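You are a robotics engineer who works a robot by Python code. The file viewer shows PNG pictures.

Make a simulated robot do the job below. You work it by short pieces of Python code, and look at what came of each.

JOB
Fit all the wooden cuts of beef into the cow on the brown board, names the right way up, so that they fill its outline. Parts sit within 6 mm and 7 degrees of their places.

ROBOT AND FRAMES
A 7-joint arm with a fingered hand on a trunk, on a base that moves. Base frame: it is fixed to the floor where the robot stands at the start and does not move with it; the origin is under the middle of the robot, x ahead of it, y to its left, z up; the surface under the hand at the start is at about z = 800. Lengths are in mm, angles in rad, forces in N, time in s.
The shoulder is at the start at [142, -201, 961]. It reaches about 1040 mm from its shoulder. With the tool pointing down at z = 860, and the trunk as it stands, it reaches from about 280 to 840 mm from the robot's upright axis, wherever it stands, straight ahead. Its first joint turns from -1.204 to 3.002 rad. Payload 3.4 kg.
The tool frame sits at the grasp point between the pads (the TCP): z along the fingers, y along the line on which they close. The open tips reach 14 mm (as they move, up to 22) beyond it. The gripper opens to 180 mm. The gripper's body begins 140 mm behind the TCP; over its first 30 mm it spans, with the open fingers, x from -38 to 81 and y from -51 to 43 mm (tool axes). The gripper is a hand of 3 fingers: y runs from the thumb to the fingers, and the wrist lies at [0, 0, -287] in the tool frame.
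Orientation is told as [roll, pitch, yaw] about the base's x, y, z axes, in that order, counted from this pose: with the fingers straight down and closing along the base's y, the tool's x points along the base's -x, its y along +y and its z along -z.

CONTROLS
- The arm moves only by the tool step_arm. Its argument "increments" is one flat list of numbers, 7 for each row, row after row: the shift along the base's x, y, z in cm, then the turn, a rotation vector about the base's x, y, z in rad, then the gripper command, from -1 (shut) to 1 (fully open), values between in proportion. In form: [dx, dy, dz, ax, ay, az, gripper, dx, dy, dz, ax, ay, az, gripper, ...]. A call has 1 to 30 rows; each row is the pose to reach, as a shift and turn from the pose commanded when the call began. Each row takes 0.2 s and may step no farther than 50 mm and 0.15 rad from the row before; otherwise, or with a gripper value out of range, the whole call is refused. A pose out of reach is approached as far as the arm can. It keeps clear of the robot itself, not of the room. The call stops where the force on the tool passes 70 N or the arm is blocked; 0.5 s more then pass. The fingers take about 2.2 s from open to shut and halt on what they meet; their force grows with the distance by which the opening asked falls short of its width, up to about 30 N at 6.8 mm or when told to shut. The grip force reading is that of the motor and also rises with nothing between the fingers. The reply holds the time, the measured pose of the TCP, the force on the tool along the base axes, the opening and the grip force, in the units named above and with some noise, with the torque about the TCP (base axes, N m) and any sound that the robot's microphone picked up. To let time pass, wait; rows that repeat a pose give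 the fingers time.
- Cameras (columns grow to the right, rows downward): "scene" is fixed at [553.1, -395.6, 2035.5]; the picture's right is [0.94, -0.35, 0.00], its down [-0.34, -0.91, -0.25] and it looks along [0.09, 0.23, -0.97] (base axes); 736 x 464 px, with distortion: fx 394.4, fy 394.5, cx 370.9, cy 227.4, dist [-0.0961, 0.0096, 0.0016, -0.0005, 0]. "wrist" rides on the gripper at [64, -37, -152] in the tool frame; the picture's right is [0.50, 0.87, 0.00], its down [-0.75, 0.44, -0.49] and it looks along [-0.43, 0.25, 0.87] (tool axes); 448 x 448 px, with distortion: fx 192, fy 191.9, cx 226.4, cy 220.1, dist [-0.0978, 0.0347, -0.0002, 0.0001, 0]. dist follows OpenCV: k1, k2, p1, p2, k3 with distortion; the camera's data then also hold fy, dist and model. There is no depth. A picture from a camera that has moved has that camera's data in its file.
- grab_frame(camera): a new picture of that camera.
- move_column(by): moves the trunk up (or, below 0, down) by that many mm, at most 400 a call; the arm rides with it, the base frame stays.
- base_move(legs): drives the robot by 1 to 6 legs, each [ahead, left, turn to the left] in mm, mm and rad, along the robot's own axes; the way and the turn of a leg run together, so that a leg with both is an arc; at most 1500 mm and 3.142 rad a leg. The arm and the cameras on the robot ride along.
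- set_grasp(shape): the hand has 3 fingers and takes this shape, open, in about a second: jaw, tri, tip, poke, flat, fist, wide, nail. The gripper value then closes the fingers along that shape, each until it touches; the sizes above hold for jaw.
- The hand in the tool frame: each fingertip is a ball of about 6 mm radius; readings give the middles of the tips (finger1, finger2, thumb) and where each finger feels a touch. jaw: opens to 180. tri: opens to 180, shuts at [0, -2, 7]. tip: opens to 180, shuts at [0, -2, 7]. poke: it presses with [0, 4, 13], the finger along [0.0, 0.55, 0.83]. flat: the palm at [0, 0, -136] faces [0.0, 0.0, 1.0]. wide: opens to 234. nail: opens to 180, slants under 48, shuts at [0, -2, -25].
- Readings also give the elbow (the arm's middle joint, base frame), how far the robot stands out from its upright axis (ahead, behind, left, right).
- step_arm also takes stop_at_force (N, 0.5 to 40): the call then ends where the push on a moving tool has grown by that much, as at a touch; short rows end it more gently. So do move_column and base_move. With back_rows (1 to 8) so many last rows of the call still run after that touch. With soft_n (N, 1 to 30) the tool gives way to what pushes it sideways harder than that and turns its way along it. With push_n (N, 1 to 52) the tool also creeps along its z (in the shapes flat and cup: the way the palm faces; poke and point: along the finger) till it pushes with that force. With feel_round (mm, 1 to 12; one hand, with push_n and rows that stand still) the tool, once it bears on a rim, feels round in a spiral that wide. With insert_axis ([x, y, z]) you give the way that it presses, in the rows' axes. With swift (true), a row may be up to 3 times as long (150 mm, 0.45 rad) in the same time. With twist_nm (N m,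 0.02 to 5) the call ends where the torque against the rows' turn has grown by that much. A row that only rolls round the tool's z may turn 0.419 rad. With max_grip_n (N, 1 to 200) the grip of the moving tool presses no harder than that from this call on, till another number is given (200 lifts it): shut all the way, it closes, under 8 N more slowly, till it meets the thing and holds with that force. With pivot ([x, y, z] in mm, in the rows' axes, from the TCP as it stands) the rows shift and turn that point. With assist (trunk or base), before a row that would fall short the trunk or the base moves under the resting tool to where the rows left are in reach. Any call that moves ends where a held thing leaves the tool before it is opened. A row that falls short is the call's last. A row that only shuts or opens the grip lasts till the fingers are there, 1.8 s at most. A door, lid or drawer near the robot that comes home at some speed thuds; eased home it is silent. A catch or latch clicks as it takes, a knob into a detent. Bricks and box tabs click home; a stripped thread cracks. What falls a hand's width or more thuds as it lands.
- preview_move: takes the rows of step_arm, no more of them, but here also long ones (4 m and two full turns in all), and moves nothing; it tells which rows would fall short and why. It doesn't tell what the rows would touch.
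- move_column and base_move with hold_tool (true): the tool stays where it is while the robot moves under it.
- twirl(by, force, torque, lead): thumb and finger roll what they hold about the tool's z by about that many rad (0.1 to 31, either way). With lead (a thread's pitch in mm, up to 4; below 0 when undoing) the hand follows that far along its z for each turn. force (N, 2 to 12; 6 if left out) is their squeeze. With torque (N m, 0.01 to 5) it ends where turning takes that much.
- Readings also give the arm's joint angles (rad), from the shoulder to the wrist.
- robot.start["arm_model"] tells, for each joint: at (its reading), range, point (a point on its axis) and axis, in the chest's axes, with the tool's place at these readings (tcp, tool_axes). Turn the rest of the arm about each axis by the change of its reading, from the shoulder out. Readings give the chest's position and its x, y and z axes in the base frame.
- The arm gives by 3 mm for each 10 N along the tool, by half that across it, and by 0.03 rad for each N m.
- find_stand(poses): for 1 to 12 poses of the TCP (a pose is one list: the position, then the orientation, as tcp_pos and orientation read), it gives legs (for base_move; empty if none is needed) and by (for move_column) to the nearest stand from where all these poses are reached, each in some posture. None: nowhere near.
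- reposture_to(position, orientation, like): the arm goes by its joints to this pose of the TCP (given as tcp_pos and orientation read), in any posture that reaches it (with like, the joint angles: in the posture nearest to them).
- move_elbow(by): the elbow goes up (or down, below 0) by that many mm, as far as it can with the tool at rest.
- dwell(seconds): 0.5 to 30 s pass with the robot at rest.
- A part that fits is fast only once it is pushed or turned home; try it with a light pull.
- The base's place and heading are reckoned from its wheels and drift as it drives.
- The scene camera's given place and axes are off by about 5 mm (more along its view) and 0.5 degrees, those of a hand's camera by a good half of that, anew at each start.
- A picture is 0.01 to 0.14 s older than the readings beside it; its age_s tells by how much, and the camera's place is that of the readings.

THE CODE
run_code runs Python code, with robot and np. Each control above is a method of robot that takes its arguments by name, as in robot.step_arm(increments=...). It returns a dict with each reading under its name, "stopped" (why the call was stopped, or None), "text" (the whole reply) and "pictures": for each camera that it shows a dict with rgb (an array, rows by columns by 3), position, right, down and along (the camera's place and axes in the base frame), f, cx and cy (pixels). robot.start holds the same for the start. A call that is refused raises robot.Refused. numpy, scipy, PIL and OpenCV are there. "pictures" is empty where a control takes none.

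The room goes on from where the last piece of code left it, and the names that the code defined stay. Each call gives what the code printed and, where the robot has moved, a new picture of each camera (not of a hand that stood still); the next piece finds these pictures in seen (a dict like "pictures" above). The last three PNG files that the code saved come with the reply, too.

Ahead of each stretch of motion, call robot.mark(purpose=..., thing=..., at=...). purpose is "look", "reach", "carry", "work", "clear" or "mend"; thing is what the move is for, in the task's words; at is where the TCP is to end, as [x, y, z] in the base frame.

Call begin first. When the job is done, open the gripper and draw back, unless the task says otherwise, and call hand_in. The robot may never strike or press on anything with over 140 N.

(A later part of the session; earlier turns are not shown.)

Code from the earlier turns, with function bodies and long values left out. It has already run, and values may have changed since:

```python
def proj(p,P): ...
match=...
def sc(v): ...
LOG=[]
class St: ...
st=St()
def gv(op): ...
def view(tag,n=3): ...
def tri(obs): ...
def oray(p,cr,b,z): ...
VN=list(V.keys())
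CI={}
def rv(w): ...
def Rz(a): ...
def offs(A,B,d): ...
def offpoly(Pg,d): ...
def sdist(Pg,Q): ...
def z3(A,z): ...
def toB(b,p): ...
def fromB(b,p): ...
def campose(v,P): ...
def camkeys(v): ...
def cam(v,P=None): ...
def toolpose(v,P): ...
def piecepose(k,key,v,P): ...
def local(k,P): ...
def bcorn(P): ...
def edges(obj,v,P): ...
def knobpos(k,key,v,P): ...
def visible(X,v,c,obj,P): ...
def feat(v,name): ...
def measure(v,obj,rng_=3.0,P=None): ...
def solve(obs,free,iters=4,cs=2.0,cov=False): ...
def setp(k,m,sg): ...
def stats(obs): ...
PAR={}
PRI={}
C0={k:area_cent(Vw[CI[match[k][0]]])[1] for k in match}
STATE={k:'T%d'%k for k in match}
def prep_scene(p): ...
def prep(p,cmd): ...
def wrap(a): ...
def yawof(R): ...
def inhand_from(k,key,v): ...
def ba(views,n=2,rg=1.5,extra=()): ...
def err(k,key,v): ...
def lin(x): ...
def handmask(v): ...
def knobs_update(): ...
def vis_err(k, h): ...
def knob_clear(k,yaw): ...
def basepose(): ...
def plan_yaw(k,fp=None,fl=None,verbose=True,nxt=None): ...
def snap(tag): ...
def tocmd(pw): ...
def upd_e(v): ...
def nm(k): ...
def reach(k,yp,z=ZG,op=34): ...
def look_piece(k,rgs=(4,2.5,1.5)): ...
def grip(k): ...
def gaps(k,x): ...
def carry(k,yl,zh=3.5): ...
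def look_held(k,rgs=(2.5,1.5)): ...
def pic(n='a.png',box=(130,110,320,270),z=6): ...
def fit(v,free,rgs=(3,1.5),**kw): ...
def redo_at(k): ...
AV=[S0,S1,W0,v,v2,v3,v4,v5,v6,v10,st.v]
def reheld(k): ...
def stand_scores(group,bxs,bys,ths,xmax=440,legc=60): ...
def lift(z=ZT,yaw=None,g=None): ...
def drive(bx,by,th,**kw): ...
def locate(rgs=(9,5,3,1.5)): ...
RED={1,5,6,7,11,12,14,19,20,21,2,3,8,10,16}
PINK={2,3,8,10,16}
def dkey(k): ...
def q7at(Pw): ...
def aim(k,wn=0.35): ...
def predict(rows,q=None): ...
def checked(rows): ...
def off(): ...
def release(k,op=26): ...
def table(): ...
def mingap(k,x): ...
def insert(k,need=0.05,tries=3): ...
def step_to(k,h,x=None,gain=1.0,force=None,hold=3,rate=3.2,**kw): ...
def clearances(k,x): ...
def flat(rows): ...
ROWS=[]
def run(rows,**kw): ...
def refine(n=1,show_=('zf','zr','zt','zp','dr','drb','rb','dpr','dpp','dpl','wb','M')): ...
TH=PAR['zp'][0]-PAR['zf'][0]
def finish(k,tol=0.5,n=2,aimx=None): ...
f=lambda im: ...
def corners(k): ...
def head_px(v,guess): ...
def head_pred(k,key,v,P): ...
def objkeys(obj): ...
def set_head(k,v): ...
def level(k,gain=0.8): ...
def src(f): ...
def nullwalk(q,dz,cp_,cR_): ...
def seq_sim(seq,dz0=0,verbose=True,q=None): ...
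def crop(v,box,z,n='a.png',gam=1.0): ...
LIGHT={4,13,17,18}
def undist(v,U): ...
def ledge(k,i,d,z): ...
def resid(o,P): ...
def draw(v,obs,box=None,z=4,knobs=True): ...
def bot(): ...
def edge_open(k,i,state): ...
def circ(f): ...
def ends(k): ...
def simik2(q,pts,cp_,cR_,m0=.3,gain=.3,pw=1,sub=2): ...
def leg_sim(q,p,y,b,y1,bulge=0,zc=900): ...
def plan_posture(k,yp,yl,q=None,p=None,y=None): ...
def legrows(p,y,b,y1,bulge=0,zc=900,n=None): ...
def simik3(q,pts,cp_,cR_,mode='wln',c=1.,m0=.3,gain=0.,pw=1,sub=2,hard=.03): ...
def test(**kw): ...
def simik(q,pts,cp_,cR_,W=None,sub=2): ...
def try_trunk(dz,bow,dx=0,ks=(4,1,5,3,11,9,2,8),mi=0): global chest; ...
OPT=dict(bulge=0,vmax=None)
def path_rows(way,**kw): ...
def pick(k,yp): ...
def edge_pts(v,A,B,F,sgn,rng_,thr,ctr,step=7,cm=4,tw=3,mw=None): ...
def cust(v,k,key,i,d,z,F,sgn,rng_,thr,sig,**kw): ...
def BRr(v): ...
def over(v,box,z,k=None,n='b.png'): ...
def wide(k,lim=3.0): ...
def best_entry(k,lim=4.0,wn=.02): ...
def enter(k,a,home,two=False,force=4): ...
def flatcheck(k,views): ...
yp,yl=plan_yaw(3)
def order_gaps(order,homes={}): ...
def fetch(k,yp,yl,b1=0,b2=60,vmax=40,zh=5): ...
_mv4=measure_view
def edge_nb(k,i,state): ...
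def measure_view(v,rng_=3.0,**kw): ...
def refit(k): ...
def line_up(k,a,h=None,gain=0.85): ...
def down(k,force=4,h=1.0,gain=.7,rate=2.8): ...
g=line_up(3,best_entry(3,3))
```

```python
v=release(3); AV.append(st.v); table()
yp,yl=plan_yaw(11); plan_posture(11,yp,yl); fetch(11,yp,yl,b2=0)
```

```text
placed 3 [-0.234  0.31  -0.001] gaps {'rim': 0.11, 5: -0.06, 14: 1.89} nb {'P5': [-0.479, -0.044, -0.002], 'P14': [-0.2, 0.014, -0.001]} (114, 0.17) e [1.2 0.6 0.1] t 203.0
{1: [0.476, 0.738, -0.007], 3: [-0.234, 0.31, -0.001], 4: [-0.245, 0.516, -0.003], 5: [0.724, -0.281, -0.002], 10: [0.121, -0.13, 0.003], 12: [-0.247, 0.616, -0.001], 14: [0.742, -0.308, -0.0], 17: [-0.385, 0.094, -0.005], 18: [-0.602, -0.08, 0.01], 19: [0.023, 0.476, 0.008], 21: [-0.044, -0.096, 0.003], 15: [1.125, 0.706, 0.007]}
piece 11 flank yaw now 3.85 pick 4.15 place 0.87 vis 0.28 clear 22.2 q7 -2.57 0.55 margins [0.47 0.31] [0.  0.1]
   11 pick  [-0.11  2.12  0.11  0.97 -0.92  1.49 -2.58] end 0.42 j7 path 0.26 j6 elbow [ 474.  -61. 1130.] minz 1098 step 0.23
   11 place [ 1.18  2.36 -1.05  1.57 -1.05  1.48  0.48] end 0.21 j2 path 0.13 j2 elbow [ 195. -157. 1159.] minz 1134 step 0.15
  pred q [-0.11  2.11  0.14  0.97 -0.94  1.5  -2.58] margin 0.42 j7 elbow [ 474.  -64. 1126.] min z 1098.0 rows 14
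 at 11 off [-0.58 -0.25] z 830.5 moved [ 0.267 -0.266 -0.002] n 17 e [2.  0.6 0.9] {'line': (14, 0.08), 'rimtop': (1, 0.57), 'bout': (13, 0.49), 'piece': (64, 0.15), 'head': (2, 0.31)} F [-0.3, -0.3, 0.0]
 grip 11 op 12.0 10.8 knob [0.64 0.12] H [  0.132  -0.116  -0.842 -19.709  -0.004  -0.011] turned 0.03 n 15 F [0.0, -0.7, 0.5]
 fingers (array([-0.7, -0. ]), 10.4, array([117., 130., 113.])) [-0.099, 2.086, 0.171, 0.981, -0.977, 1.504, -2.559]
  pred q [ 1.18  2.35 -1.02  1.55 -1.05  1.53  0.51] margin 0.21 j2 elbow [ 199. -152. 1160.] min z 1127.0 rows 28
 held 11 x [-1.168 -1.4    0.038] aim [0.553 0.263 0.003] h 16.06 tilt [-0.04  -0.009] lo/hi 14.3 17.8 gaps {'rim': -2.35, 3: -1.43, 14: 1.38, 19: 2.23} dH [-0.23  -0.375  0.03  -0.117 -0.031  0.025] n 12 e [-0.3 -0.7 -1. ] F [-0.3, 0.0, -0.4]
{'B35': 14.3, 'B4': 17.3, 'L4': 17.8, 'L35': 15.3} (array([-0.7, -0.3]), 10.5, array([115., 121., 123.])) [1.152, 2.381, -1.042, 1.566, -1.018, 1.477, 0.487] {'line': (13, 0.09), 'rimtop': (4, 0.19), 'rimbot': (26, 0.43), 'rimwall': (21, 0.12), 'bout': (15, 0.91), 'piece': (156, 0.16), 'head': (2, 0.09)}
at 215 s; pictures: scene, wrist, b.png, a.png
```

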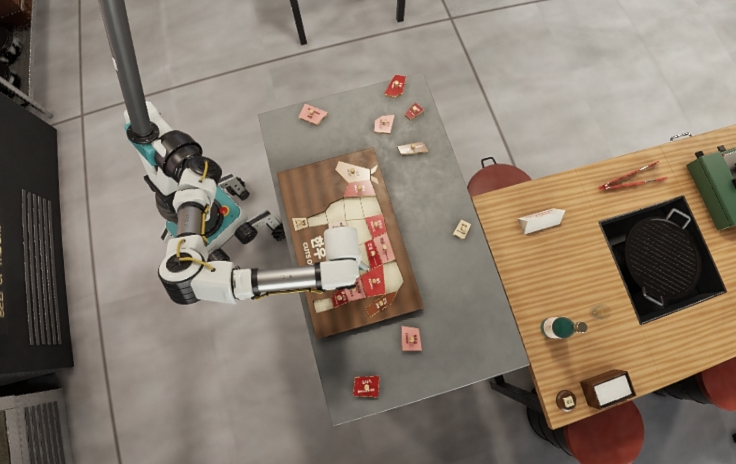

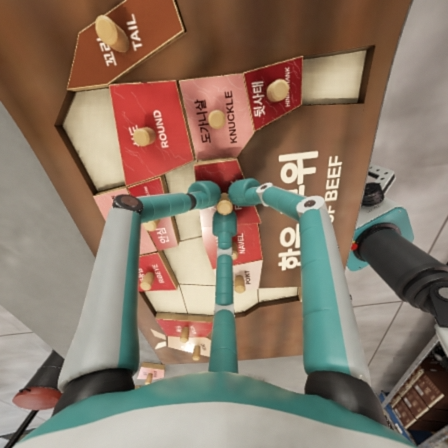

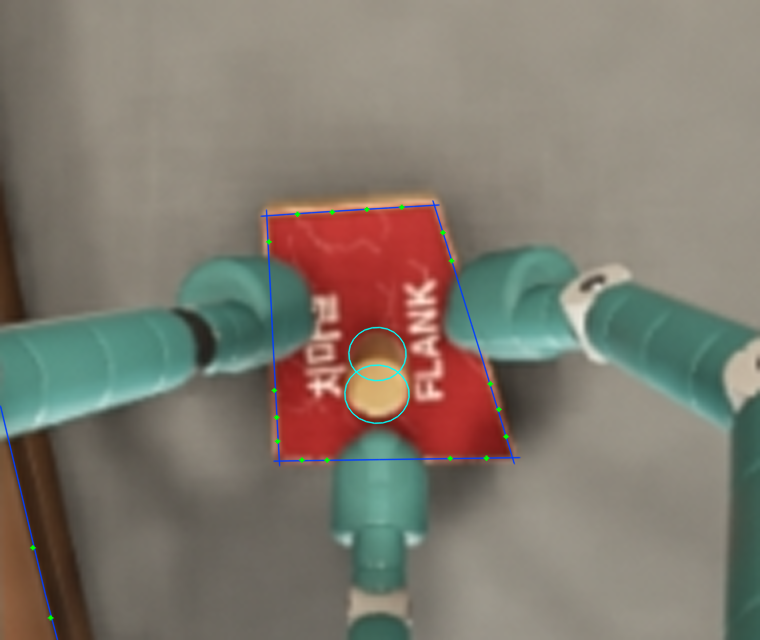

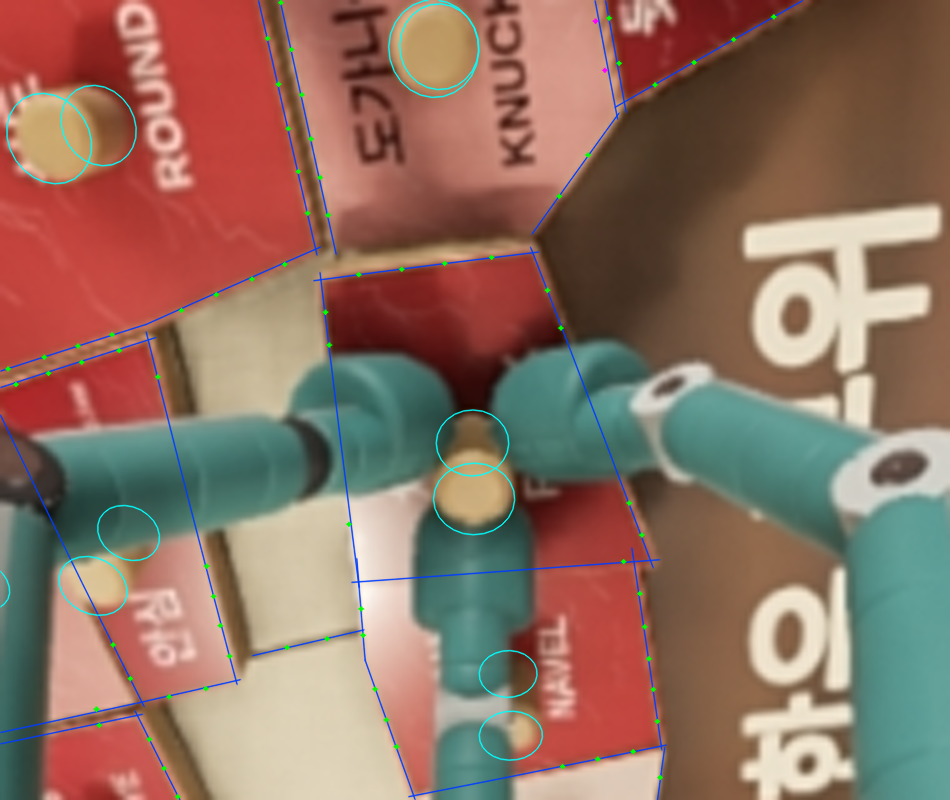

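```python
a=best_entry(11,3); print(a,gaps(11,a)); g=line_up(11,a,h=TH+2.4); print(g)
if g>-0.1: print(down(11))
pic('b.png',z=4)
```

```text
[1.0048 0.2747 0.0071] {'rim': 1.26, 3: 0.9, 14: 1.6, 19: 0.95}
  dq [-11  -4   4   0   6  -6  30] cmd [ 1.799  1.632 -0.026] -1.4
 held 11 x [1.612 0.483 0.013] aim [1.005 0.275 0.007] h 14.51 tilt [-0.051 -0.001] lo/hi 12.6 16.5 gaps {'rim': 1.65, 3: 1.1, 14: 1.77, 19: 0.57} dH [-0.339 -0.38   0.031 -0.262 -0.034  0.037] n 11 e [ 0.8 -0.3 -1. ] F [-0.6, 0.2, -0.2]
0.7900121673228458
  dq [  4  -9 -23  14  -7 -24  15] cmd [-0.43   0.072 -0.004] -13.5
 held 11 x [2.14  1.309 0.002] aim [1.005 0.275 0.007] h 1.28 tilt [-0.05  -0.001] lo/hi -0.6 3.2 gaps {'rim': 2.75, 3: 2.14, 14: 2.34, 19: -0.44} dH [-0.323 -0.358  0.028 -0.297 -0.035  0.036] n 13 e [ 1.8  0.4 -0.7] F [-0.2, -0.2, -0.9]
{'B35': -0.6, 'B4': 3.0, 'L4': 3.2, 'L35': -0.0}
True
at 218 s; pictures: scene, wrist, b.png
```

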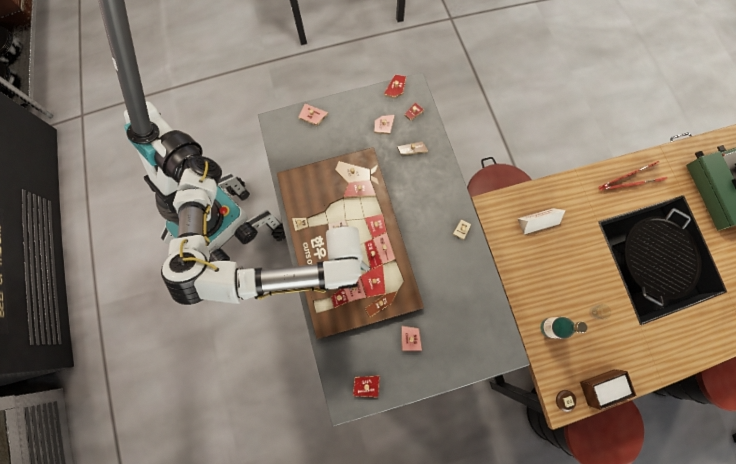

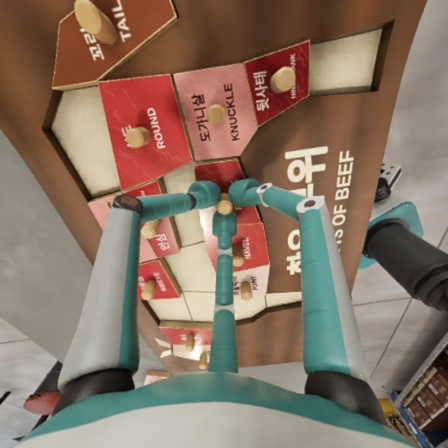

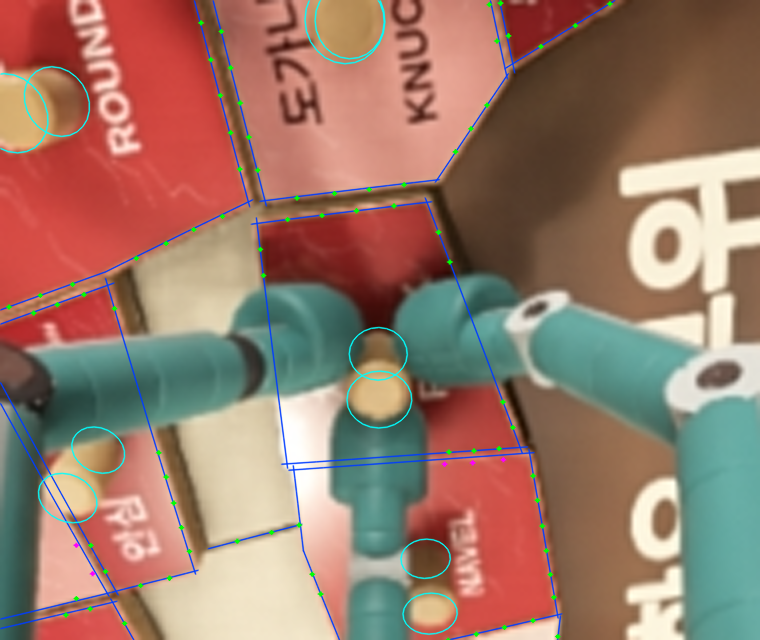

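```python
st.aim=np.array([-0.7,0.2,0.]); step_to(11,0.5,gain=1.0,hold=2)
if st.x[0]>0.2: step_to(11,min(st.h,0.6),gain=1.0,hold=2)
v=release(11); AV.append(st.v); pic('b.png',z=4); table()
yp,yl=plan_yaw(9); plan_posture(9,yp,yl); print(local(9,PAR).round(1),[VN[i] for i in CI[match[9][0]]])
for lim in (2,4,6,9): a=best_entry(9,lim,wn=.005); print(a,gaps(9,a))
```

```text
dq [ 5  6 -7  8 -2 -4 -1] cmd [-2.84  -1.109 -0.002] -0.8
 held 11 x [-0.535  1.331 -0.   ] aim [-0.7  0.2  0. ] h 0.86 tilt [-0.041 -0.002] lo/hi -0.7 2.5 gaps {'rim': 0.17, 3: 1.87, 14: 3.26, 19: -0.11} dH [-0.253 -0.325  0.026 -0.148 -0.029  0.029] n 13 e [ 1.9  1.4 -0.5] F [0.9, 0.6, 0.1]
 placed 11 [-0.612  1.311  0.004] gaps {'rim': -0.05, 3: 1.94, 14: 3.18, 19: 0.32} nb {'P3': [0.068, -0.126, 0.003], 'P14': [-0.138, -0.015, -0.0], 'P19': [0.106, 0.204, -0.001]} (169, 0.22) e [ 1.8  1.3 -0.4] t 219.7
{1: [0.476, 0.738, -0.007], 3: [-0.165, 0.184, 0.002], 4: [-0.245, 0.516, -0.003], 5: [0.724, -0.281, -0.002], 10: [0.121, -0.13, 0.003], 11: [-0.612, 1.311, 0.004], 12: [-0.247, 0.616, -0.001], 14: [0.605, -0.323, -0.0], 17: [-0.385, 0.094, -0.005], 18: [-0.602, -0.08, 0.01], 19: [0.129, 0.68, 0.007], 21: [-0.044, -0.096, 0.003], 15: [1.125, 0.706, 0.007]}
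piece 9 flap yaw now 0.81 pick 1.81 place 0.26 vis 0.27 clear 3.0 q7 -0.07 1.16 margins [0.32 0.38] [0.1 0. ]
   9 pick  [-0.42  2.32  0.34  0.85 -0.81  1.48 -0.1 ] end 0.24 j2 path 0.16 j2 elbow [ 534.   28. 1131.] minz 1131 step 0.19
   9 place [ 1.22  2.18 -0.93  1.46 -1.17  1.61  1.17] end 0.38 j2 path 0.19 j2 elbow [ 241. -175. 1119.] minz 1111 step 0.19
[[ -7.7  46.4]
 [-13.4  18.7]
 [-26.5 -46.6]
 [ 12.2 -39.3]
 [ 22.4  48.5]] ['L3', 'L35', 'L4', 'N4', 'N3']
[-0.0091 -0.3291  0.0009] {3: 1.35, 11: 1.73, 14: 0.96, 19: 0.76, 21: 0.75}
[ 0.9179  3.2237 -0.0168] {11: 1.1, 19: 1.25, 21: 1.05}
[ 0.9179  3.2237 -0.0168] {11: 1.1, 19: 1.25, 21: 1.05}
[ 0.9179  3.2237 -0.0168] {11: 1.1, 19: 1.25, 21: 1.05}
at 220 s; pictures: scene, wrist, b.png
```

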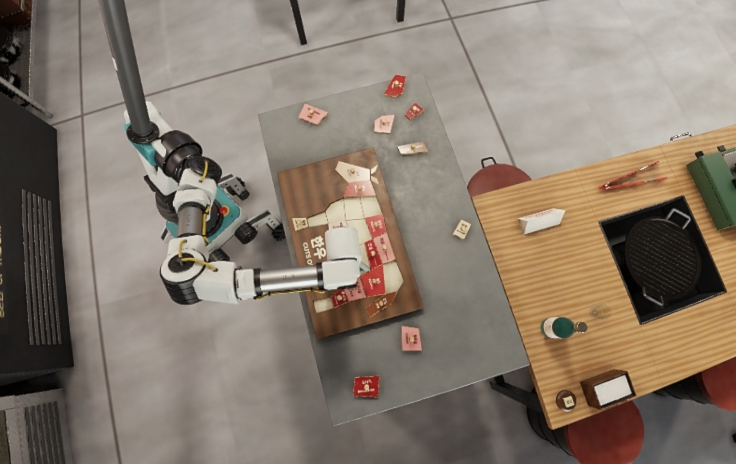

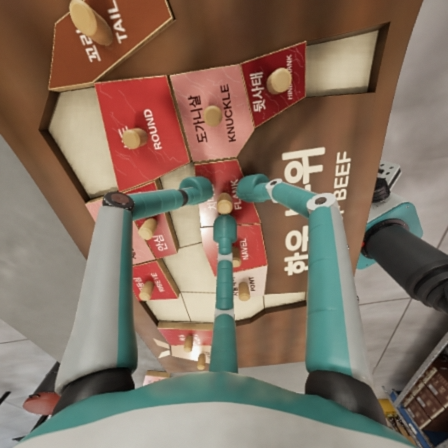

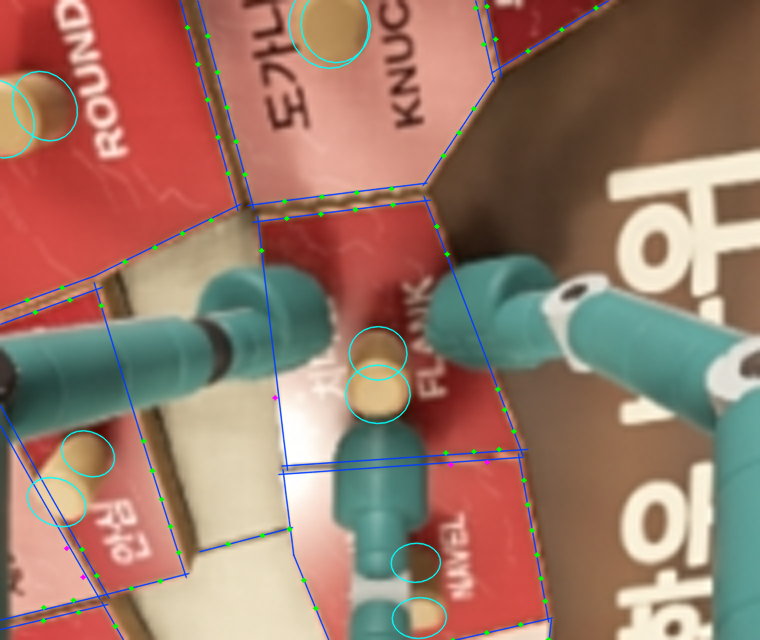

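```python
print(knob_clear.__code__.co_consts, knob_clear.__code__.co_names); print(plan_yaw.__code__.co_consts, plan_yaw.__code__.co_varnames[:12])
print({j:(PAR[key][:2]-C0[9]).round().tolist() for j,key in STATE.items() if key[0]=='P' and np.linalg.norm(PAR[key][:2]-C0[9])<90})
for y in np.arange(-1.6,4.2,.25): print(round(y,2),round(knob_clear(9,y),1),round(vis_err(9,wrap(-y)),2),round(vis_err(9,wrap(y)),2))
```

```text
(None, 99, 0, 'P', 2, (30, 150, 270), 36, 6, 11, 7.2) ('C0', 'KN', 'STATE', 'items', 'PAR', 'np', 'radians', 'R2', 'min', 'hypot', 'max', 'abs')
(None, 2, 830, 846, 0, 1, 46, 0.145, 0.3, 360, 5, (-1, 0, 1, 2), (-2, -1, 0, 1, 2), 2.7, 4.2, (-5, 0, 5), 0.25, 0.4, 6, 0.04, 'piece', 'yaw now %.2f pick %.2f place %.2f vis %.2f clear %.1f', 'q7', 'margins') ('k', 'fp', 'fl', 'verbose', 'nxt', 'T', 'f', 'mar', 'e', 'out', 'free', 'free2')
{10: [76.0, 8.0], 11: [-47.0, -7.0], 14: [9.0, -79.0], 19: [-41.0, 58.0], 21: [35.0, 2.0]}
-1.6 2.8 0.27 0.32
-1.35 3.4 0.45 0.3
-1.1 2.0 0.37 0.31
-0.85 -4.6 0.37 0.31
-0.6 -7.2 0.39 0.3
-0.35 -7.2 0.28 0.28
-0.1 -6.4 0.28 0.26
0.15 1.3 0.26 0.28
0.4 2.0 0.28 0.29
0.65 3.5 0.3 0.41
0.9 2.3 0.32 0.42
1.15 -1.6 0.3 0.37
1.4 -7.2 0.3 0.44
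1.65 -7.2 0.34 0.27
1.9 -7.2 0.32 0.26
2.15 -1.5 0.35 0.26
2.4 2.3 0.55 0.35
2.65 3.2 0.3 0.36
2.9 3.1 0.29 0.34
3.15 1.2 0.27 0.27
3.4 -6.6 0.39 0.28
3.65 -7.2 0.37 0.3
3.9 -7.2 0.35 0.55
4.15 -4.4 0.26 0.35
at 220 s; pictures: none, as the robot has not moved
```

```python
fetch(9,yp,yl,b2=0,vmax=42,zh=7)
```

```text
pred q [-0.41  2.33  0.31  0.86 -0.78  1.47 -0.11] margin 0.23 j2 elbow [ 533.   29. 1134.] min z 1134.0 rows 15
 at 9 off [ 0.   -0.34] z 829.2 moved [ 0.272  0.103 -0.003] n 18 e [ 2.   1.7 -0.8] {'line': (2, 0.1), 'rimtop': (1, 0.04), 'bout': (7, 0.14), 'piece': (58, 0.14)} F [0.7, -0.1, 1.0]
 grip 9 op 9.8 8.0 knob [-0.74  0.57] H [ -0.541  -0.031  -0.224 -20.096  -0.001  -0.014] turned 0.044 n 15 F [0.8, 0.9, -0.8]
 fingers (array([1.5, 0.5]), 10.7, array([138., 122., 100.])) [-0.365, 2.37, 0.192, 0.885, -0.696, 1.429, -0.138]
  pred q [ 1.11  2.24 -0.91  1.44 -1.08  1.57  1.16] margin 0.32 j2 elbow [ 243. -158. 1149.] min z 1149.0 rows 17
 held 9 x [-0.42   0.016  0.008] aim [ 0.067  0.178 -0.001] h 22.17 tilt [0.015 0.003] lo/hi 21.6 22.9 gaps {3: 1.33, 11: 1.34, 14: 1.15, 19: 0.11, 21: 1.13} dH [ 0.278  0.689  0.008 -0.025  0.018  0.001] n 7 e [1.5 1.  2. ] F [-0.1, 0.6, 0.2]
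{'L3': 22.9, 'L35': 22.5, 'L4': 21.6, 'N4': 21.6, 'N3': 22.8} (array([1.5, 0.5]), 10.7, array([138., 122., 100.])) [1.0, 2.309, -0.939, 1.459, -0.967, 1.473, 1.119] {'line': (11, 0.05), 'rimtop': (4, 0.02), 'rimbot': (13, 0.26), 'rimwall': (13, 0.14), 'bout': (27, 0.18), 'piece': (162, 0.17), 'head': (38, 1.28)}
at 229 s; pictures: scene, wrist, b.png, a.png
```

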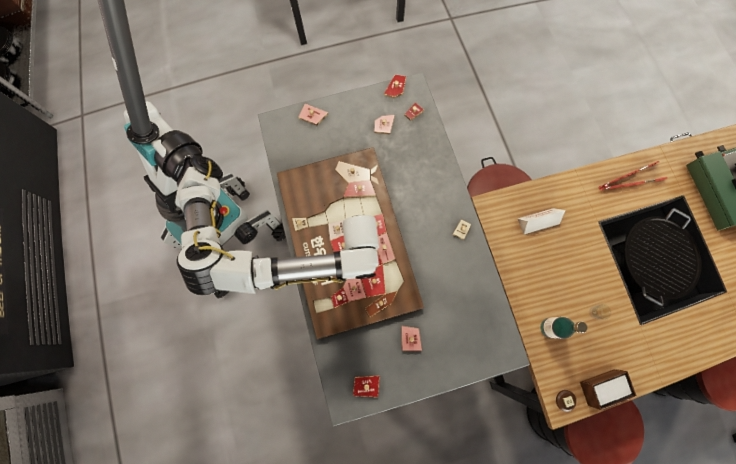

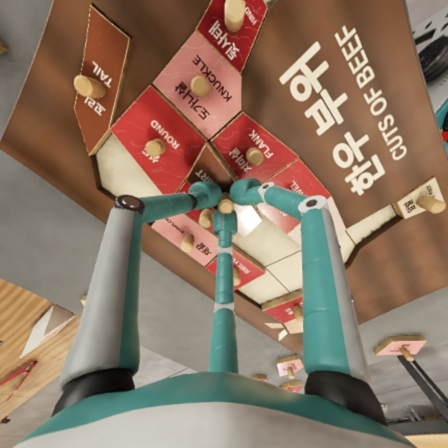

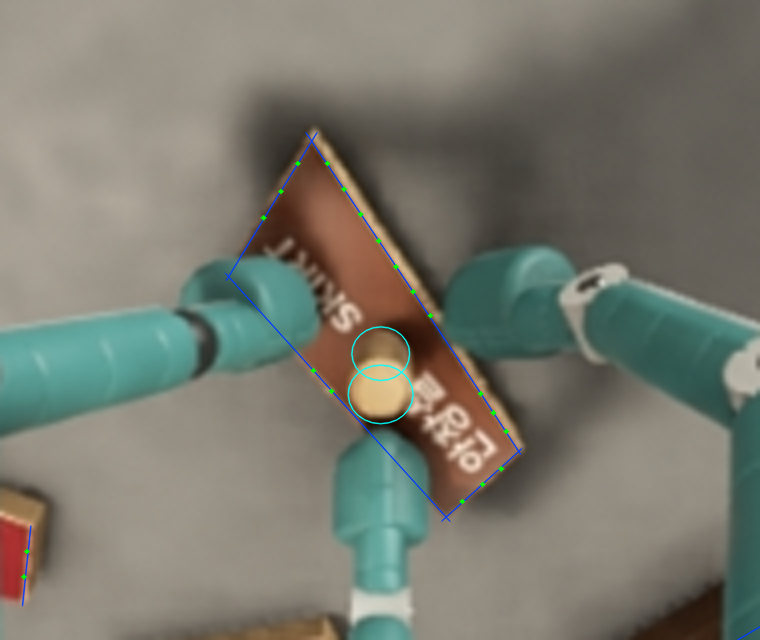

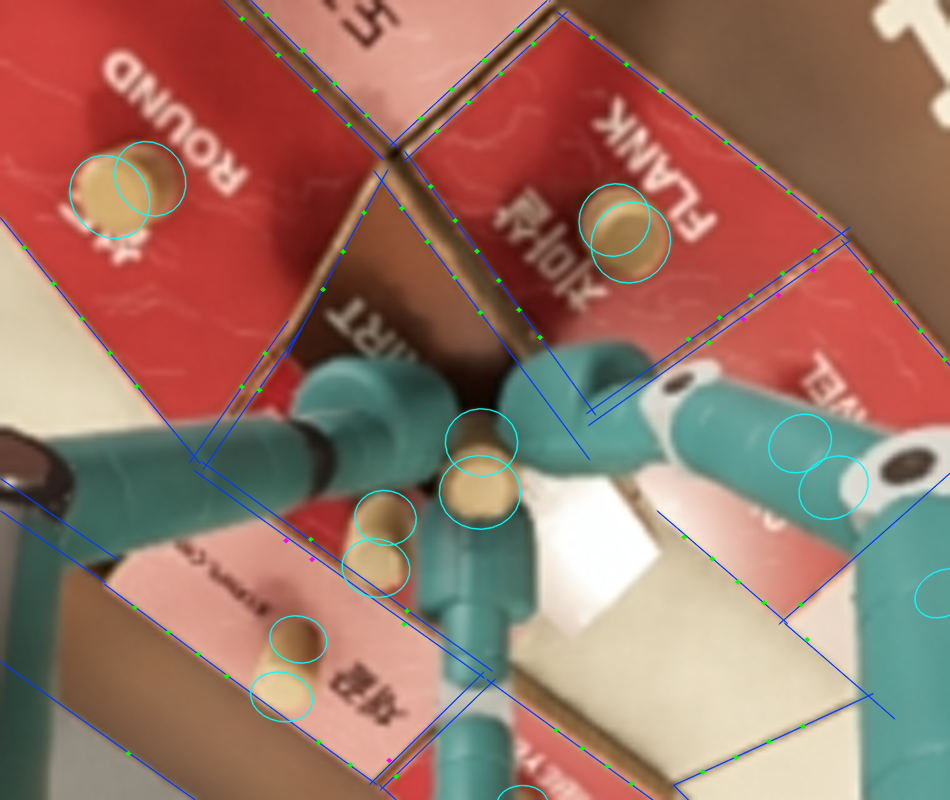

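```python
_mv5=measure_view
def measure_view(v,rng_=3.0,**kw):
    ob=_mv5(v,rng_,**kw)
    if v['kind']!='wrist': return ob
    for k,key in v['state'].items():
        if key[0]!='H' or k in LIGHT: continue
        R,t=piecepose(k,key,v,PAR); cl=R.T@(campose(v,PAR)[1]-t); L_=feat(v,'L'); pc=proj(cam(v),t[None])[0]
        for i in range(len(local(k,PAR))):
            a,b,n=ledge(k,i,0,0); s=-(cl[:2]-a[:2])@n
            if any('cust' in o and o['obj'][1]==k and o['i'][0]==i for o in ob): continue
            for o in cust(v,k,key,i,PAR['dpl'][0]+(.3 if s>0 else 0),0,L_,1,min(rng_+.5,2.5),6,.45,step=4,cm=2.5,tw=1,mw=2):
                pa,pb=proj(cam(v),np.array([R@a+t,R@b+t])); T=(pb-pa)/np.linalg.norm(pb-pa); N=np.array([-T[1],T[0]]); N*=np.sign(N@(pc-pa)); q=np.round(o['u']+2.5*N).astype(int); kp=L_[q[:,1],q[:,0]]>212
                if kp.any():
                    for f_ in('i','u','m','sig'): o[f_]=o[f_][kp]
                    ob.append(o)
    return ob
refit(9); pic('b.png',z=5); print([(o['obj'],np.round(o['r']*o['sig'],1)) for o in st.ob if o['obj'][0]=='head' and o['obj'][1]!=9])
```

```text
[-0.561  -0.2555  0.004 ] 21.60269384097046 {3: 0.96, 11: 1.31, 14: 1.04, 19: 0.19, 21: 1.38}
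[-0.0233  0.0216  0.004 ] {'L3': 20.7, 'L35': 21.5, 'L4': 23.3, 'N4': 22.3, 'N3': 20.0} [ 0.086  0.46   0.003 -0.597 -0.015  0.028]
piece [1 1 1 1 2 2 2] [-0.1  0.  -0.1 -0.1 -0.1 -0.2 -0.3]
head [] [0.3 0.2]
head [0 0 0] [0.  0.1 0.2]
head [3] [-0.1]
head [4 4 4 4 4] [-0.3 -0.3  0.  -0.1 -0.2]
[(('head', 4, 'P4'), array([0.3, 0.3, 0.3, 0.3, 0.3, 0.1])), (('head', 4, 'P4'), array([1.1, 1.1, 1. , 1.1, 0.9, 1.2, 1.1, 1.2, 1.3, 1.3, 1.1, 1.2, 1.2, 1. , 1. , 1.1])), (('head', 4, 'P4'), array([0.7, 0.8, 0.9, 1. , 1.6])), (('head', 4, 'P4'), array([0.2, 0.2, 0.1, 0. , 0.1, 0.1, 0. , 0.1, 0.4]))]
at 229 s; pictures: b.png
```

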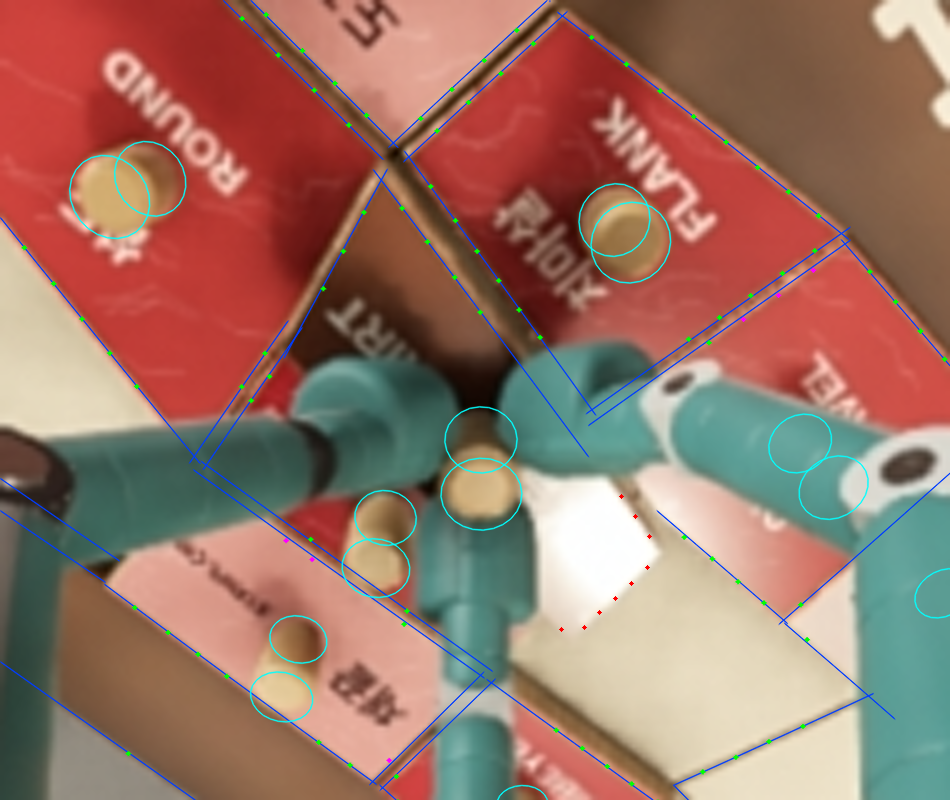

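```python
_mv6=measure_view
def measure_view(v,rng_=3.0,**kw):
    ob=_mv6(v,rng_,**kw)
    if v['kind']=='wrist':
        c=campose(v,PAR)[1]
        for k in (4,13):
            key=v['state'].get(k)
            if key and key[0]=='P' and np.linalg.norm(np.r_[PAR[key][:2],825]-c)>215: ob[:]=[o for o in ob if o['obj'][1:]!=(k,key)]
    return ob
refit(9); a=best_entry(9,4,wn=.005); print(a,gaps(9,a)); g=line_up(9,a,h=TH+2.6); print(g,corners(9)); pic('b.png',z=5)
```

```text
[-0.5794 -0.2696  0.0042] 21.58447326691021 {3: 0.95, 11: 1.29, 14: 1.02, 19: 0.17, 21: 1.39}
[-0.0233  0.0213  0.0042] {'L3': 20.7, 'L35': 21.4, 'L4': 23.2, 'N4': 22.2, 'N3': 20.0} [ 0.087  0.461  0.003 -0.598 -0.015  0.028]
piece [1 1 1 1 2 2 2] [-0.1  0.  -0.1 -0.1 -0.1 -0.2 -0.3]
head [] [0.3 0.2]
head [0 0 0] [0.  0.1 0.2]
head [3] [-0.1]
head [4 4 4 4 4] [-0.3 -0.3  0.  -0.2 -0.2]
[ 0.9179  3.2237 -0.0168] {11: 1.1, 19: 1.25, 21: 1.05}
  dq [ -5  -7  -7  11  -2 -16  26] cmd [ 1.383  3.091 -0.018] -6.7
 held 9 x [ 1.269  2.083 -0.01 ] aim [ 0.918  3.224 -0.017] h 13.62 tilt [-0.023  0.026] lo/hi 11.9 15.4 gaps {3: 3.7, 11: 1.98, 14: 3.12, 19: 1.7, 21: 0.34} dH [-0.226  0.164  0.007 -0.225 -0.014  0.031] n 9 e [2.2 0.6 0.4] F [0.6, -0.5, -1.1]
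0.2565448836789677 {'L3': 12.8, 'L35': 13.5, 'L4': 15.4, 'N4': 14.2, 'N3': 11.9}
at 230 s; pictures: scene, wrist, b.png
```

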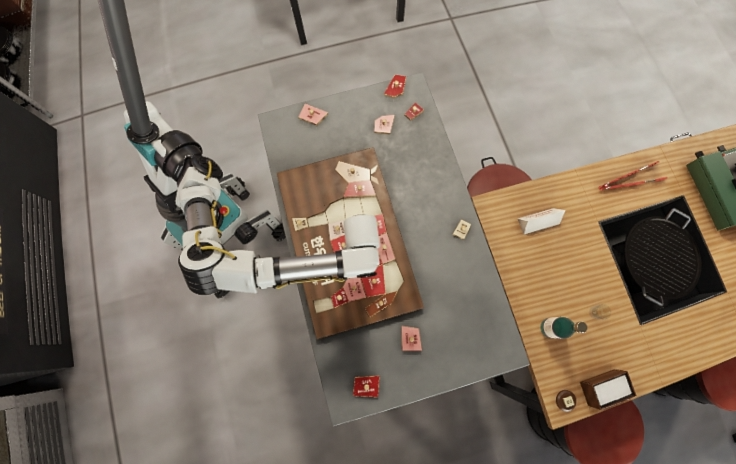

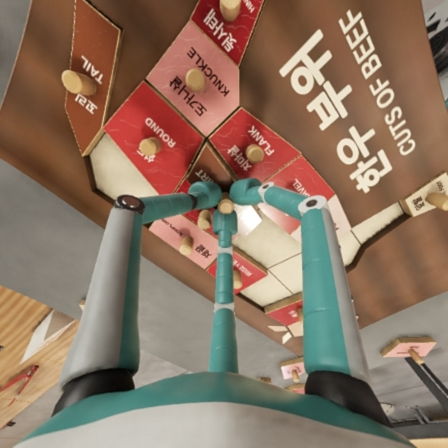

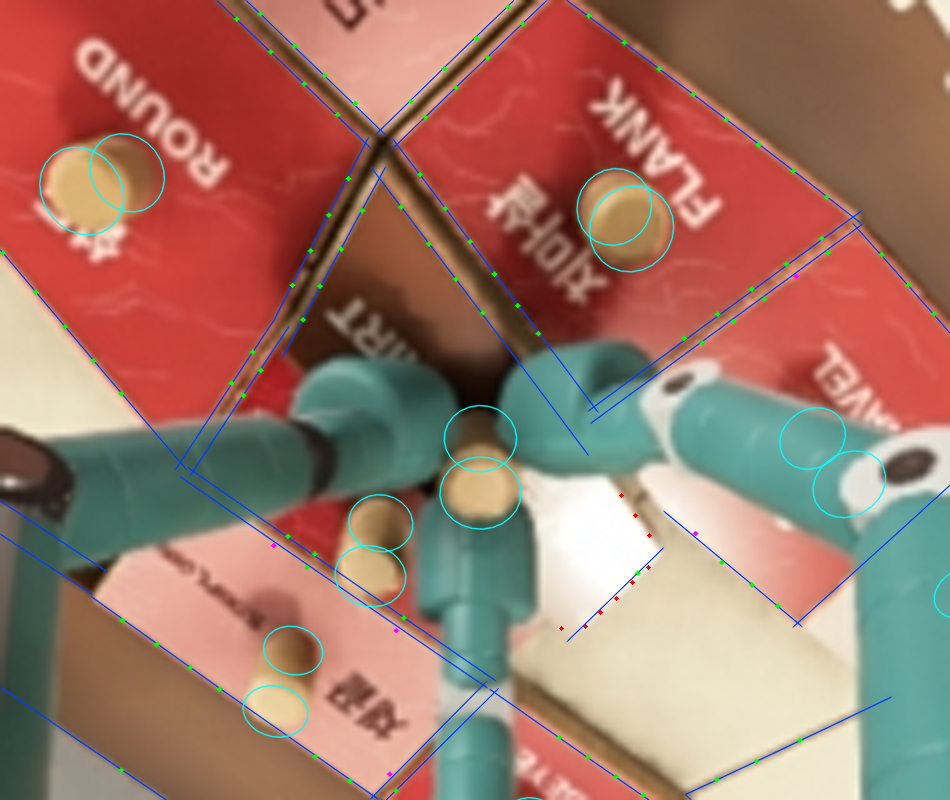

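```python
ok=down(9,gain=0.7); print(ok)
if ok:
    st.aim=np.array([0.,-0.6,0.]); step_to(9,0.6,gain=1.0,hold=2)
pic('b.png',z=4)
```

```text
dq [  7  -5 -24  19  -7 -26  14] cmd [-0.133  0.895 -0.005] -12.6
 held 9 x [ 0.406  2.496 -0.014] aim [ 0.918  3.224 -0.017] h 0.89 tilt [-0.019  0.022] lo/hi -0.5 2.4 gaps {3: 3.73, 11: 0.86, 14: 3.67, 19: 0.85, 21: 0.75} dH [-0.314 -0.043  0.011  0.006 -0.013  0.025] n 8 e [1.6 0.3 0.1] F [-0.6, -0.1, 0.5]
{'L3': 0.2, 'L35': 0.8, 'L4': 2.4, 'N4': 1.4, 'N3': -0.5}
True
  dq [  3  -2  -2  -9  -1   4 -25] cmd [-0.406 -3.096  0.014] -0.3
 held 9 x [-0.069 -0.286 -0.005] aim [ 0.  -0.6  0. ] h 1.06 tilt [-0.013  0.036] lo/hi -0.4 2.6 gaps {3: 1.12, 11: 1.38, 14: 1.05, 19: 0.77, 21: 0.52} dH [-0.03   0.205  0.003 -0.425 -0.004  0.037] n 8 e [1.3 0.3 0.9] F [-0.4, 0.2, 0.0]
at 232 s; pictures: scene, wrist, b.png
```

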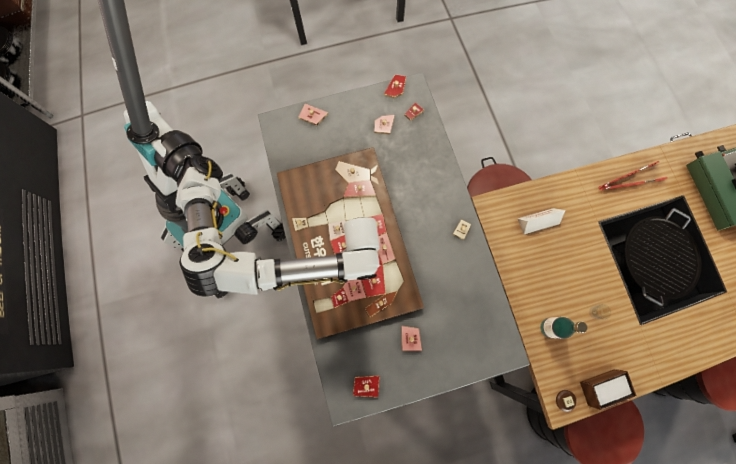

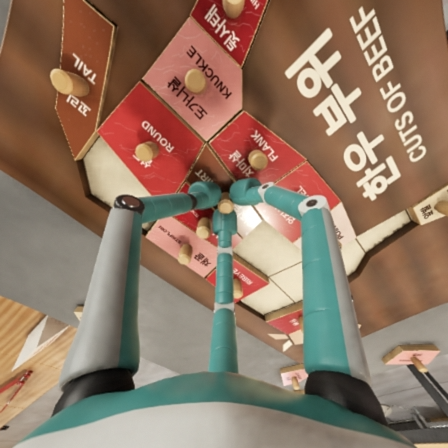

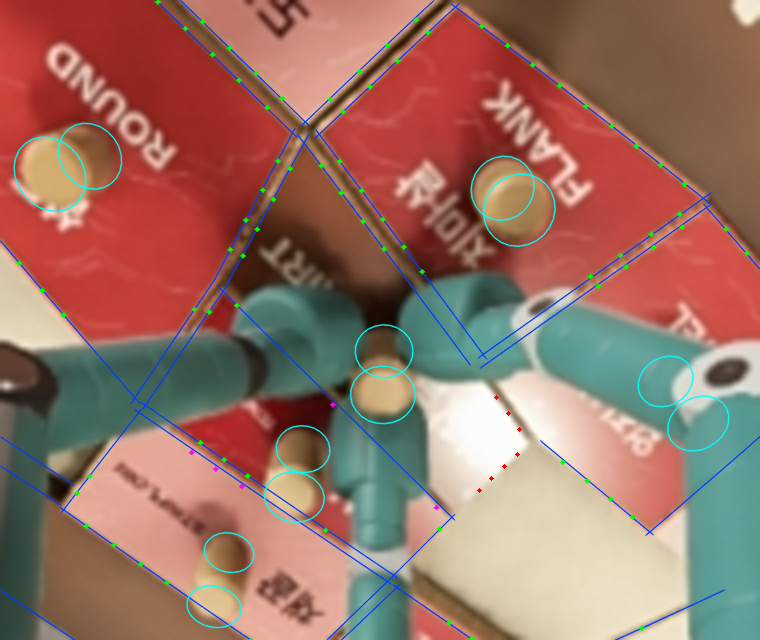

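```python
v=release(9,op=23); AV.append(st.v); table()
yp,yl=plan_yaw(2); plan_posture(2,yp,yl); fetch(2,yp,yl,b2=50,zh=6)
```

```text
placed 9 [-0.126 -0.149 -0.003] gaps {3: 1.19, 11: 1.41, 14: 1.16, 19: 0.92, 21: 1.03} nb {'P3': [-0.025, 0.042, 0.0], 'P11': [0.002, -0.027, -0.002], 'P14': [-0.006, 0.022, 0.002], 'P19': [-0.055, 0.345, -0.004], 'P21': [0.149, -0.078, -0.005]} (172, 0.16) e [1.2 0.3 0.9] t 233.4
{1: [0.476, 0.738, -0.007], 3: [-0.191, 0.226, 0.002], 4: [-0.245, 0.516, -0.003], 5: [0.724, -0.281, -0.002], 9: [-0.126, -0.149, -0.003], 10: [0.121, -0.13, 0.003], 11: [-0.61, 1.283, 0.002], 12: [-0.247, 0.616, -0.001], 14: [0.599, -0.301, 0.001], 17: [-0.385, 0.094, -0.005], 18: [-0.602, -0.08, 0.01], 19: [0.074, 1.025, 0.003], 21: [0.105, -0.174, -0.002], 15: [1.125, 0.706, 0.007]}
piece 2 ribs yaw now 0.22 pick 0.17 place 2.53 vis 0.25 clear 21.8 q7 2.65 -0.88 margins [0.34 0.42] [0. 0.]
   2 pick  [-0.13  2.41  0.57  1.87 -0.91  1.27  2.5 ] end 0.15 j2 path 0.03 j2 elbow [ 482.   35. 1212.] minz 1175 step 0.13
   2 place [ 1.26  2.08 -0.79  1.62 -1.24  1.66 -0.82] end 0.34 j6 path 0.03 j6 elbow [ 267. -182. 1096.] minz 1046 step 0.36
  pred q [-0.08  2.47  0.47  1.87 -0.85  1.21  2.44] margin 0.10 j2 elbow [ 470.   46. 1230.] min z 1175.0 rows 17
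 at 2 off [0.93 0.12] z 830.7 moved [ 0.451  0.173 -0.001] n 23 e [0.7 0.4 2. ] {'piece': (40, 0.14)} F [0.6, -0.4, -0.3]
 grip 2 op 12.4 11.2 knob [-1.01 -0.77] H [ -2.189  -0.784  -2.517 -18.963  -0.003  -0.013] turned 0.016 n 23 F [0.0, -1.2, 0.3]
 fingers (array([ 1. , -0.4]), 10.5, array([132., 112., 116.])) [-0.122, 2.403, 0.555, 1.878, -0.923, 1.26, 2.496]
  pred q [ 1.26  2.08 -0.77  1.61 -1.24  1.69 -0.82] margin 0.31 j6 elbow [ 267. -178. 1099.] min z 1049.0 rows 22
STOPPED stopped in row 5: the held thing left the tool; the commanded pose is now the measured one
Traceback (most recent call last):
  File "code148", line 2, in <module>
    yp,yl=plan_yaw(2); plan_posture(2,yp,yl); fetch(2,yp,yl,b2=50,zh=6)
                                              ~~~~~^^^^^^^^^^^^^^^^^^^^
  File "code137", line 4, in fetch
    OPT.update(bulge=b2,vmax=vmax); carry(k,yl,zh=zh); AV.append(st.v); pic('a.png',z=5); print(corners(k),circ(st.r['fingertips']),st.r['joint angles'],st.v['st'])
                                    ~~~~~^^^^^^^^^^^^
RuntimeError: stopped in row 5: the held thing left the tool; the commanded pose is now the measured one
at 240 s; pictures: scene, wrist, b.png
```

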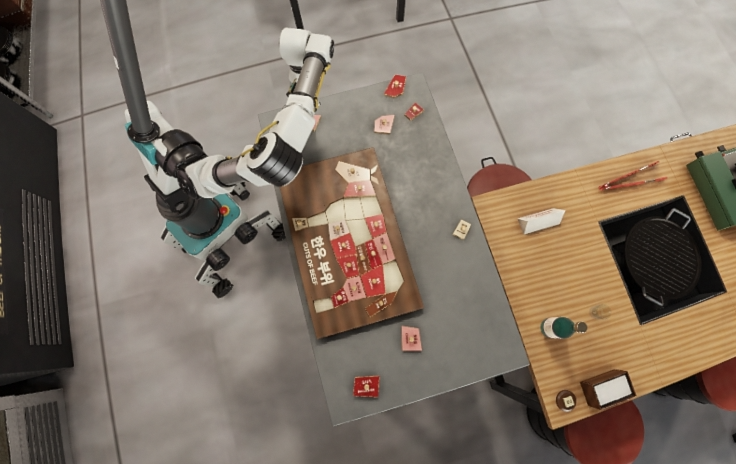

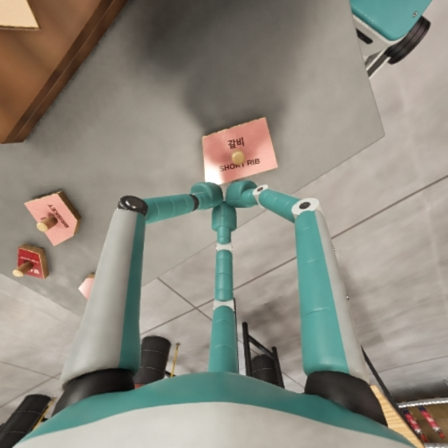

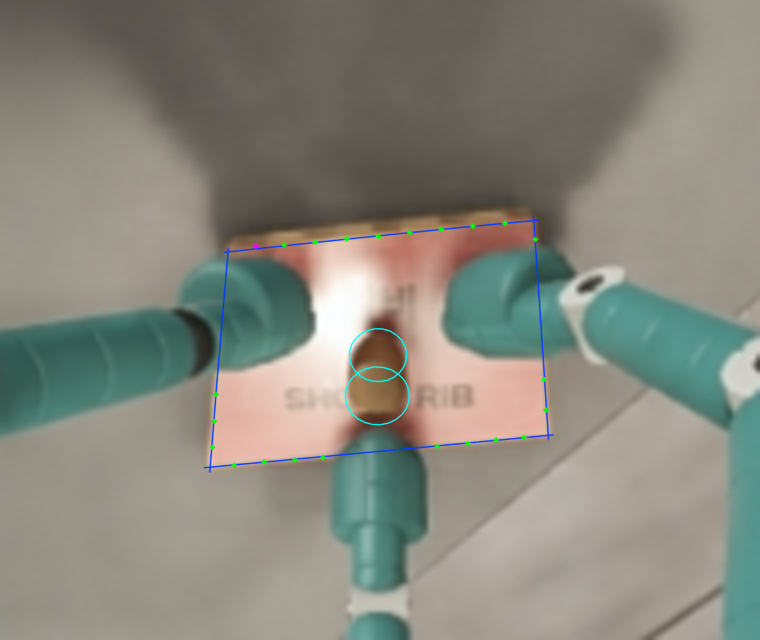

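```python
for l in LOG[-3:]: print(l['time_s'],l['tcp_pos'],l['orientation'],l['opening'],l['grip_force'],l['fingertips'],l['contact_force'],[ (k,v) for k,v in l.items() if 'touch' in k or 'heard' in k])
print(LOG[-2]['text']); print(LOG[-1]['text'])
print([(p.round(1).tolist(),round(y,2),g) for p,y,g in ROWS[-1][0][:7]]); print([(p.round(1).tolist(),round(y,2),round(g,2)) for p,y,g in ROWS[-2][0]],ROWS[-2][1])
print(STATE[2],PAR['T2'])
tl=[i for i,l in enumerate(LOG) if l['stopped'] and 'left the tool' in l['stopped']]; print(tl)
for l in LOG[tl[0]-1:tl[0]+1]: print(l['time_s'],l['stopped'],l['tcp_pos'],l['opening'],l['grip_force'],l['fingertips'])
```

```text
237.3 [605.1, 356.0, 830.4] [0.0, 0.01, 0.169] 32.5 0.2 [[19.6, 12.6, 7.9], [-19.9, 11.0, 7.8], [0.0, -22.2, 7.1]] [0.6, -0.4, -0.3] []
238.9 [606.2, 356.0, 829.6] [0.0, 0.01, 0.169] 12.4 11.2 [[9.3, 6.0, 7.1], [-8.0, 5.0, 6.7], [0.2, -10.8, 5.2]] [0.0, -1.2, 0.3] [('touch', [[6.9, 3.0, 7.3], [-5.1, 2.8, 7.3], [0.7, -7.7, 6.4]])]
240.2 [609.2, 353.7, 881.5] [0.0, 0.012, 0.328] 0.2 0.1 [[6.1, 2.5, 8.0], [-5.0, 1.8, 7.7], [0.3, -7.9, 8.2]] [-0.6, 0.4, -0.4] []
time_s: 238.9
tcp_pos: [606.2, 356.0, 829.6]
orientation: [0.0, 0.01, 0.169]
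contact_force: [0.0, -1.2, 0.3]
mean force: [0.34, -0.4, -0.14]
torque: [0.01, 0.04, 0.01]
opening: 12.4
grip_force: 11.2
shape: jaw
fingertips: [[9.3, 6.0, 7.1], [-8.0, 5.0, 6.7], [0.2, -10.8, 5.2]]
touch: [[6.9, 3.0, 7.3], [-5.1, 2.8, 7.3], [0.7, -7.7, 6.4]]
joint angles: [-0.122, 2.403, 0.555, 1.878, -0.923, 1.26, 2.496]
elbow: [479.2, 31.7, 1213.3]
joints allow a turn about the tool's z of: [0.698, -5.585]
trunk travel left (down, up): [-83.0, 459.0]
robot x, y, heading: [5.3, 303.6, 0.448]
stands out: [659.0, 283.0, 270.0, 540.0]
chest position: [120.5, 352.7, 976.9]
chest axes: [[0.8261, 0.397, -0.3999], [-0.4314, 0.9021, 0.0044], [0.3625, 0.1689, 0.9166]]
time_s: 240.2
tcp_pos: [609.2, 353.7, 881.5]
orientation: [0.0, 0.012, 0.328]
contact_force: [-0.6, 0.4, -0.4]
torque: [-0.09, 0.0, -0.02]
opening: 0.2
grip_force: 0.1
shape: jaw
fingertips: [[6.1, 2.5, 8.0], [-5.0, 1.8, 7.7], [0.3, -7.9, 8.2]]
joint angles: [-0.065, 2.396, 0.604, 1.812, -0.874, 1.389, 2.306]
elbow: [465.7, 27.1, 1220.2]
joints allow a turn about the tool's z of: [0.873, -5.411]
trunk travel left (down, up): [-83.0, 459.0]
robot x, y, heading: [5.2, 303.8, 0.448]
stands out: [656.0, 283.0, 270.0, 540.0]
chest position: [123.3, 354.0, 975.1]
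chest axes: [[0.8252, 0.3964, -0.4025], [-0.4314, 0.9022, 0.0041], [0.3647, 0.1703, 0.9154]]
stopped in row 5: the held thing left the tool; the commanded pose is now the measured one
[([605.6, 355.7, 839.0], np.float64(0.17), -1.0), ([605.6, 355.7, 861.7], np.float64(0.23), -1.0), ([607.8, 349.5, 891.2], np.float64(0.37), -1.0), ([616.8, 324.5, 904.7], np.float64(0.51), -1.0), ([627.1, 295.6, 905.0], np.float64(0.65), -1.0), ([637.3, 266.5, 905.0], np.float64(0.79), -1.0), ([645.3, 236.9, 905.0], np.float64(0.94), -1.0)]
[([605.6, 355.7, 827.6], np.float64(0.17), -0.73), ([605.6, 355.7, 827.6], np.float64(0.17), -1.0), ([605.6, 355.7, 827.6], np.float64(0.17), -1.0)] {'max_grip_n': 11}
F2_201 [598.3794 360.2564  -2.3622]
[44, 120]
85.9 None [914.9, -381.5, 829.5] 13.6 14.5 [[9.0, 5.8, 7.2], [-9.6, 4.7, 7.1], [0.3, -9.7, 5.3]]
88.2 stopped in row 10: the held thing left the tool; the commanded pose is now the measured one [743.5, -354.5, 898.9] 0.0 0.0 [[5.5, 2.1, 8.1], [-4.3, 2.7, 8.8], [-0.8, -7.9, 8.3]]
at 240 s; pictures: none, as the robot has not moved
```

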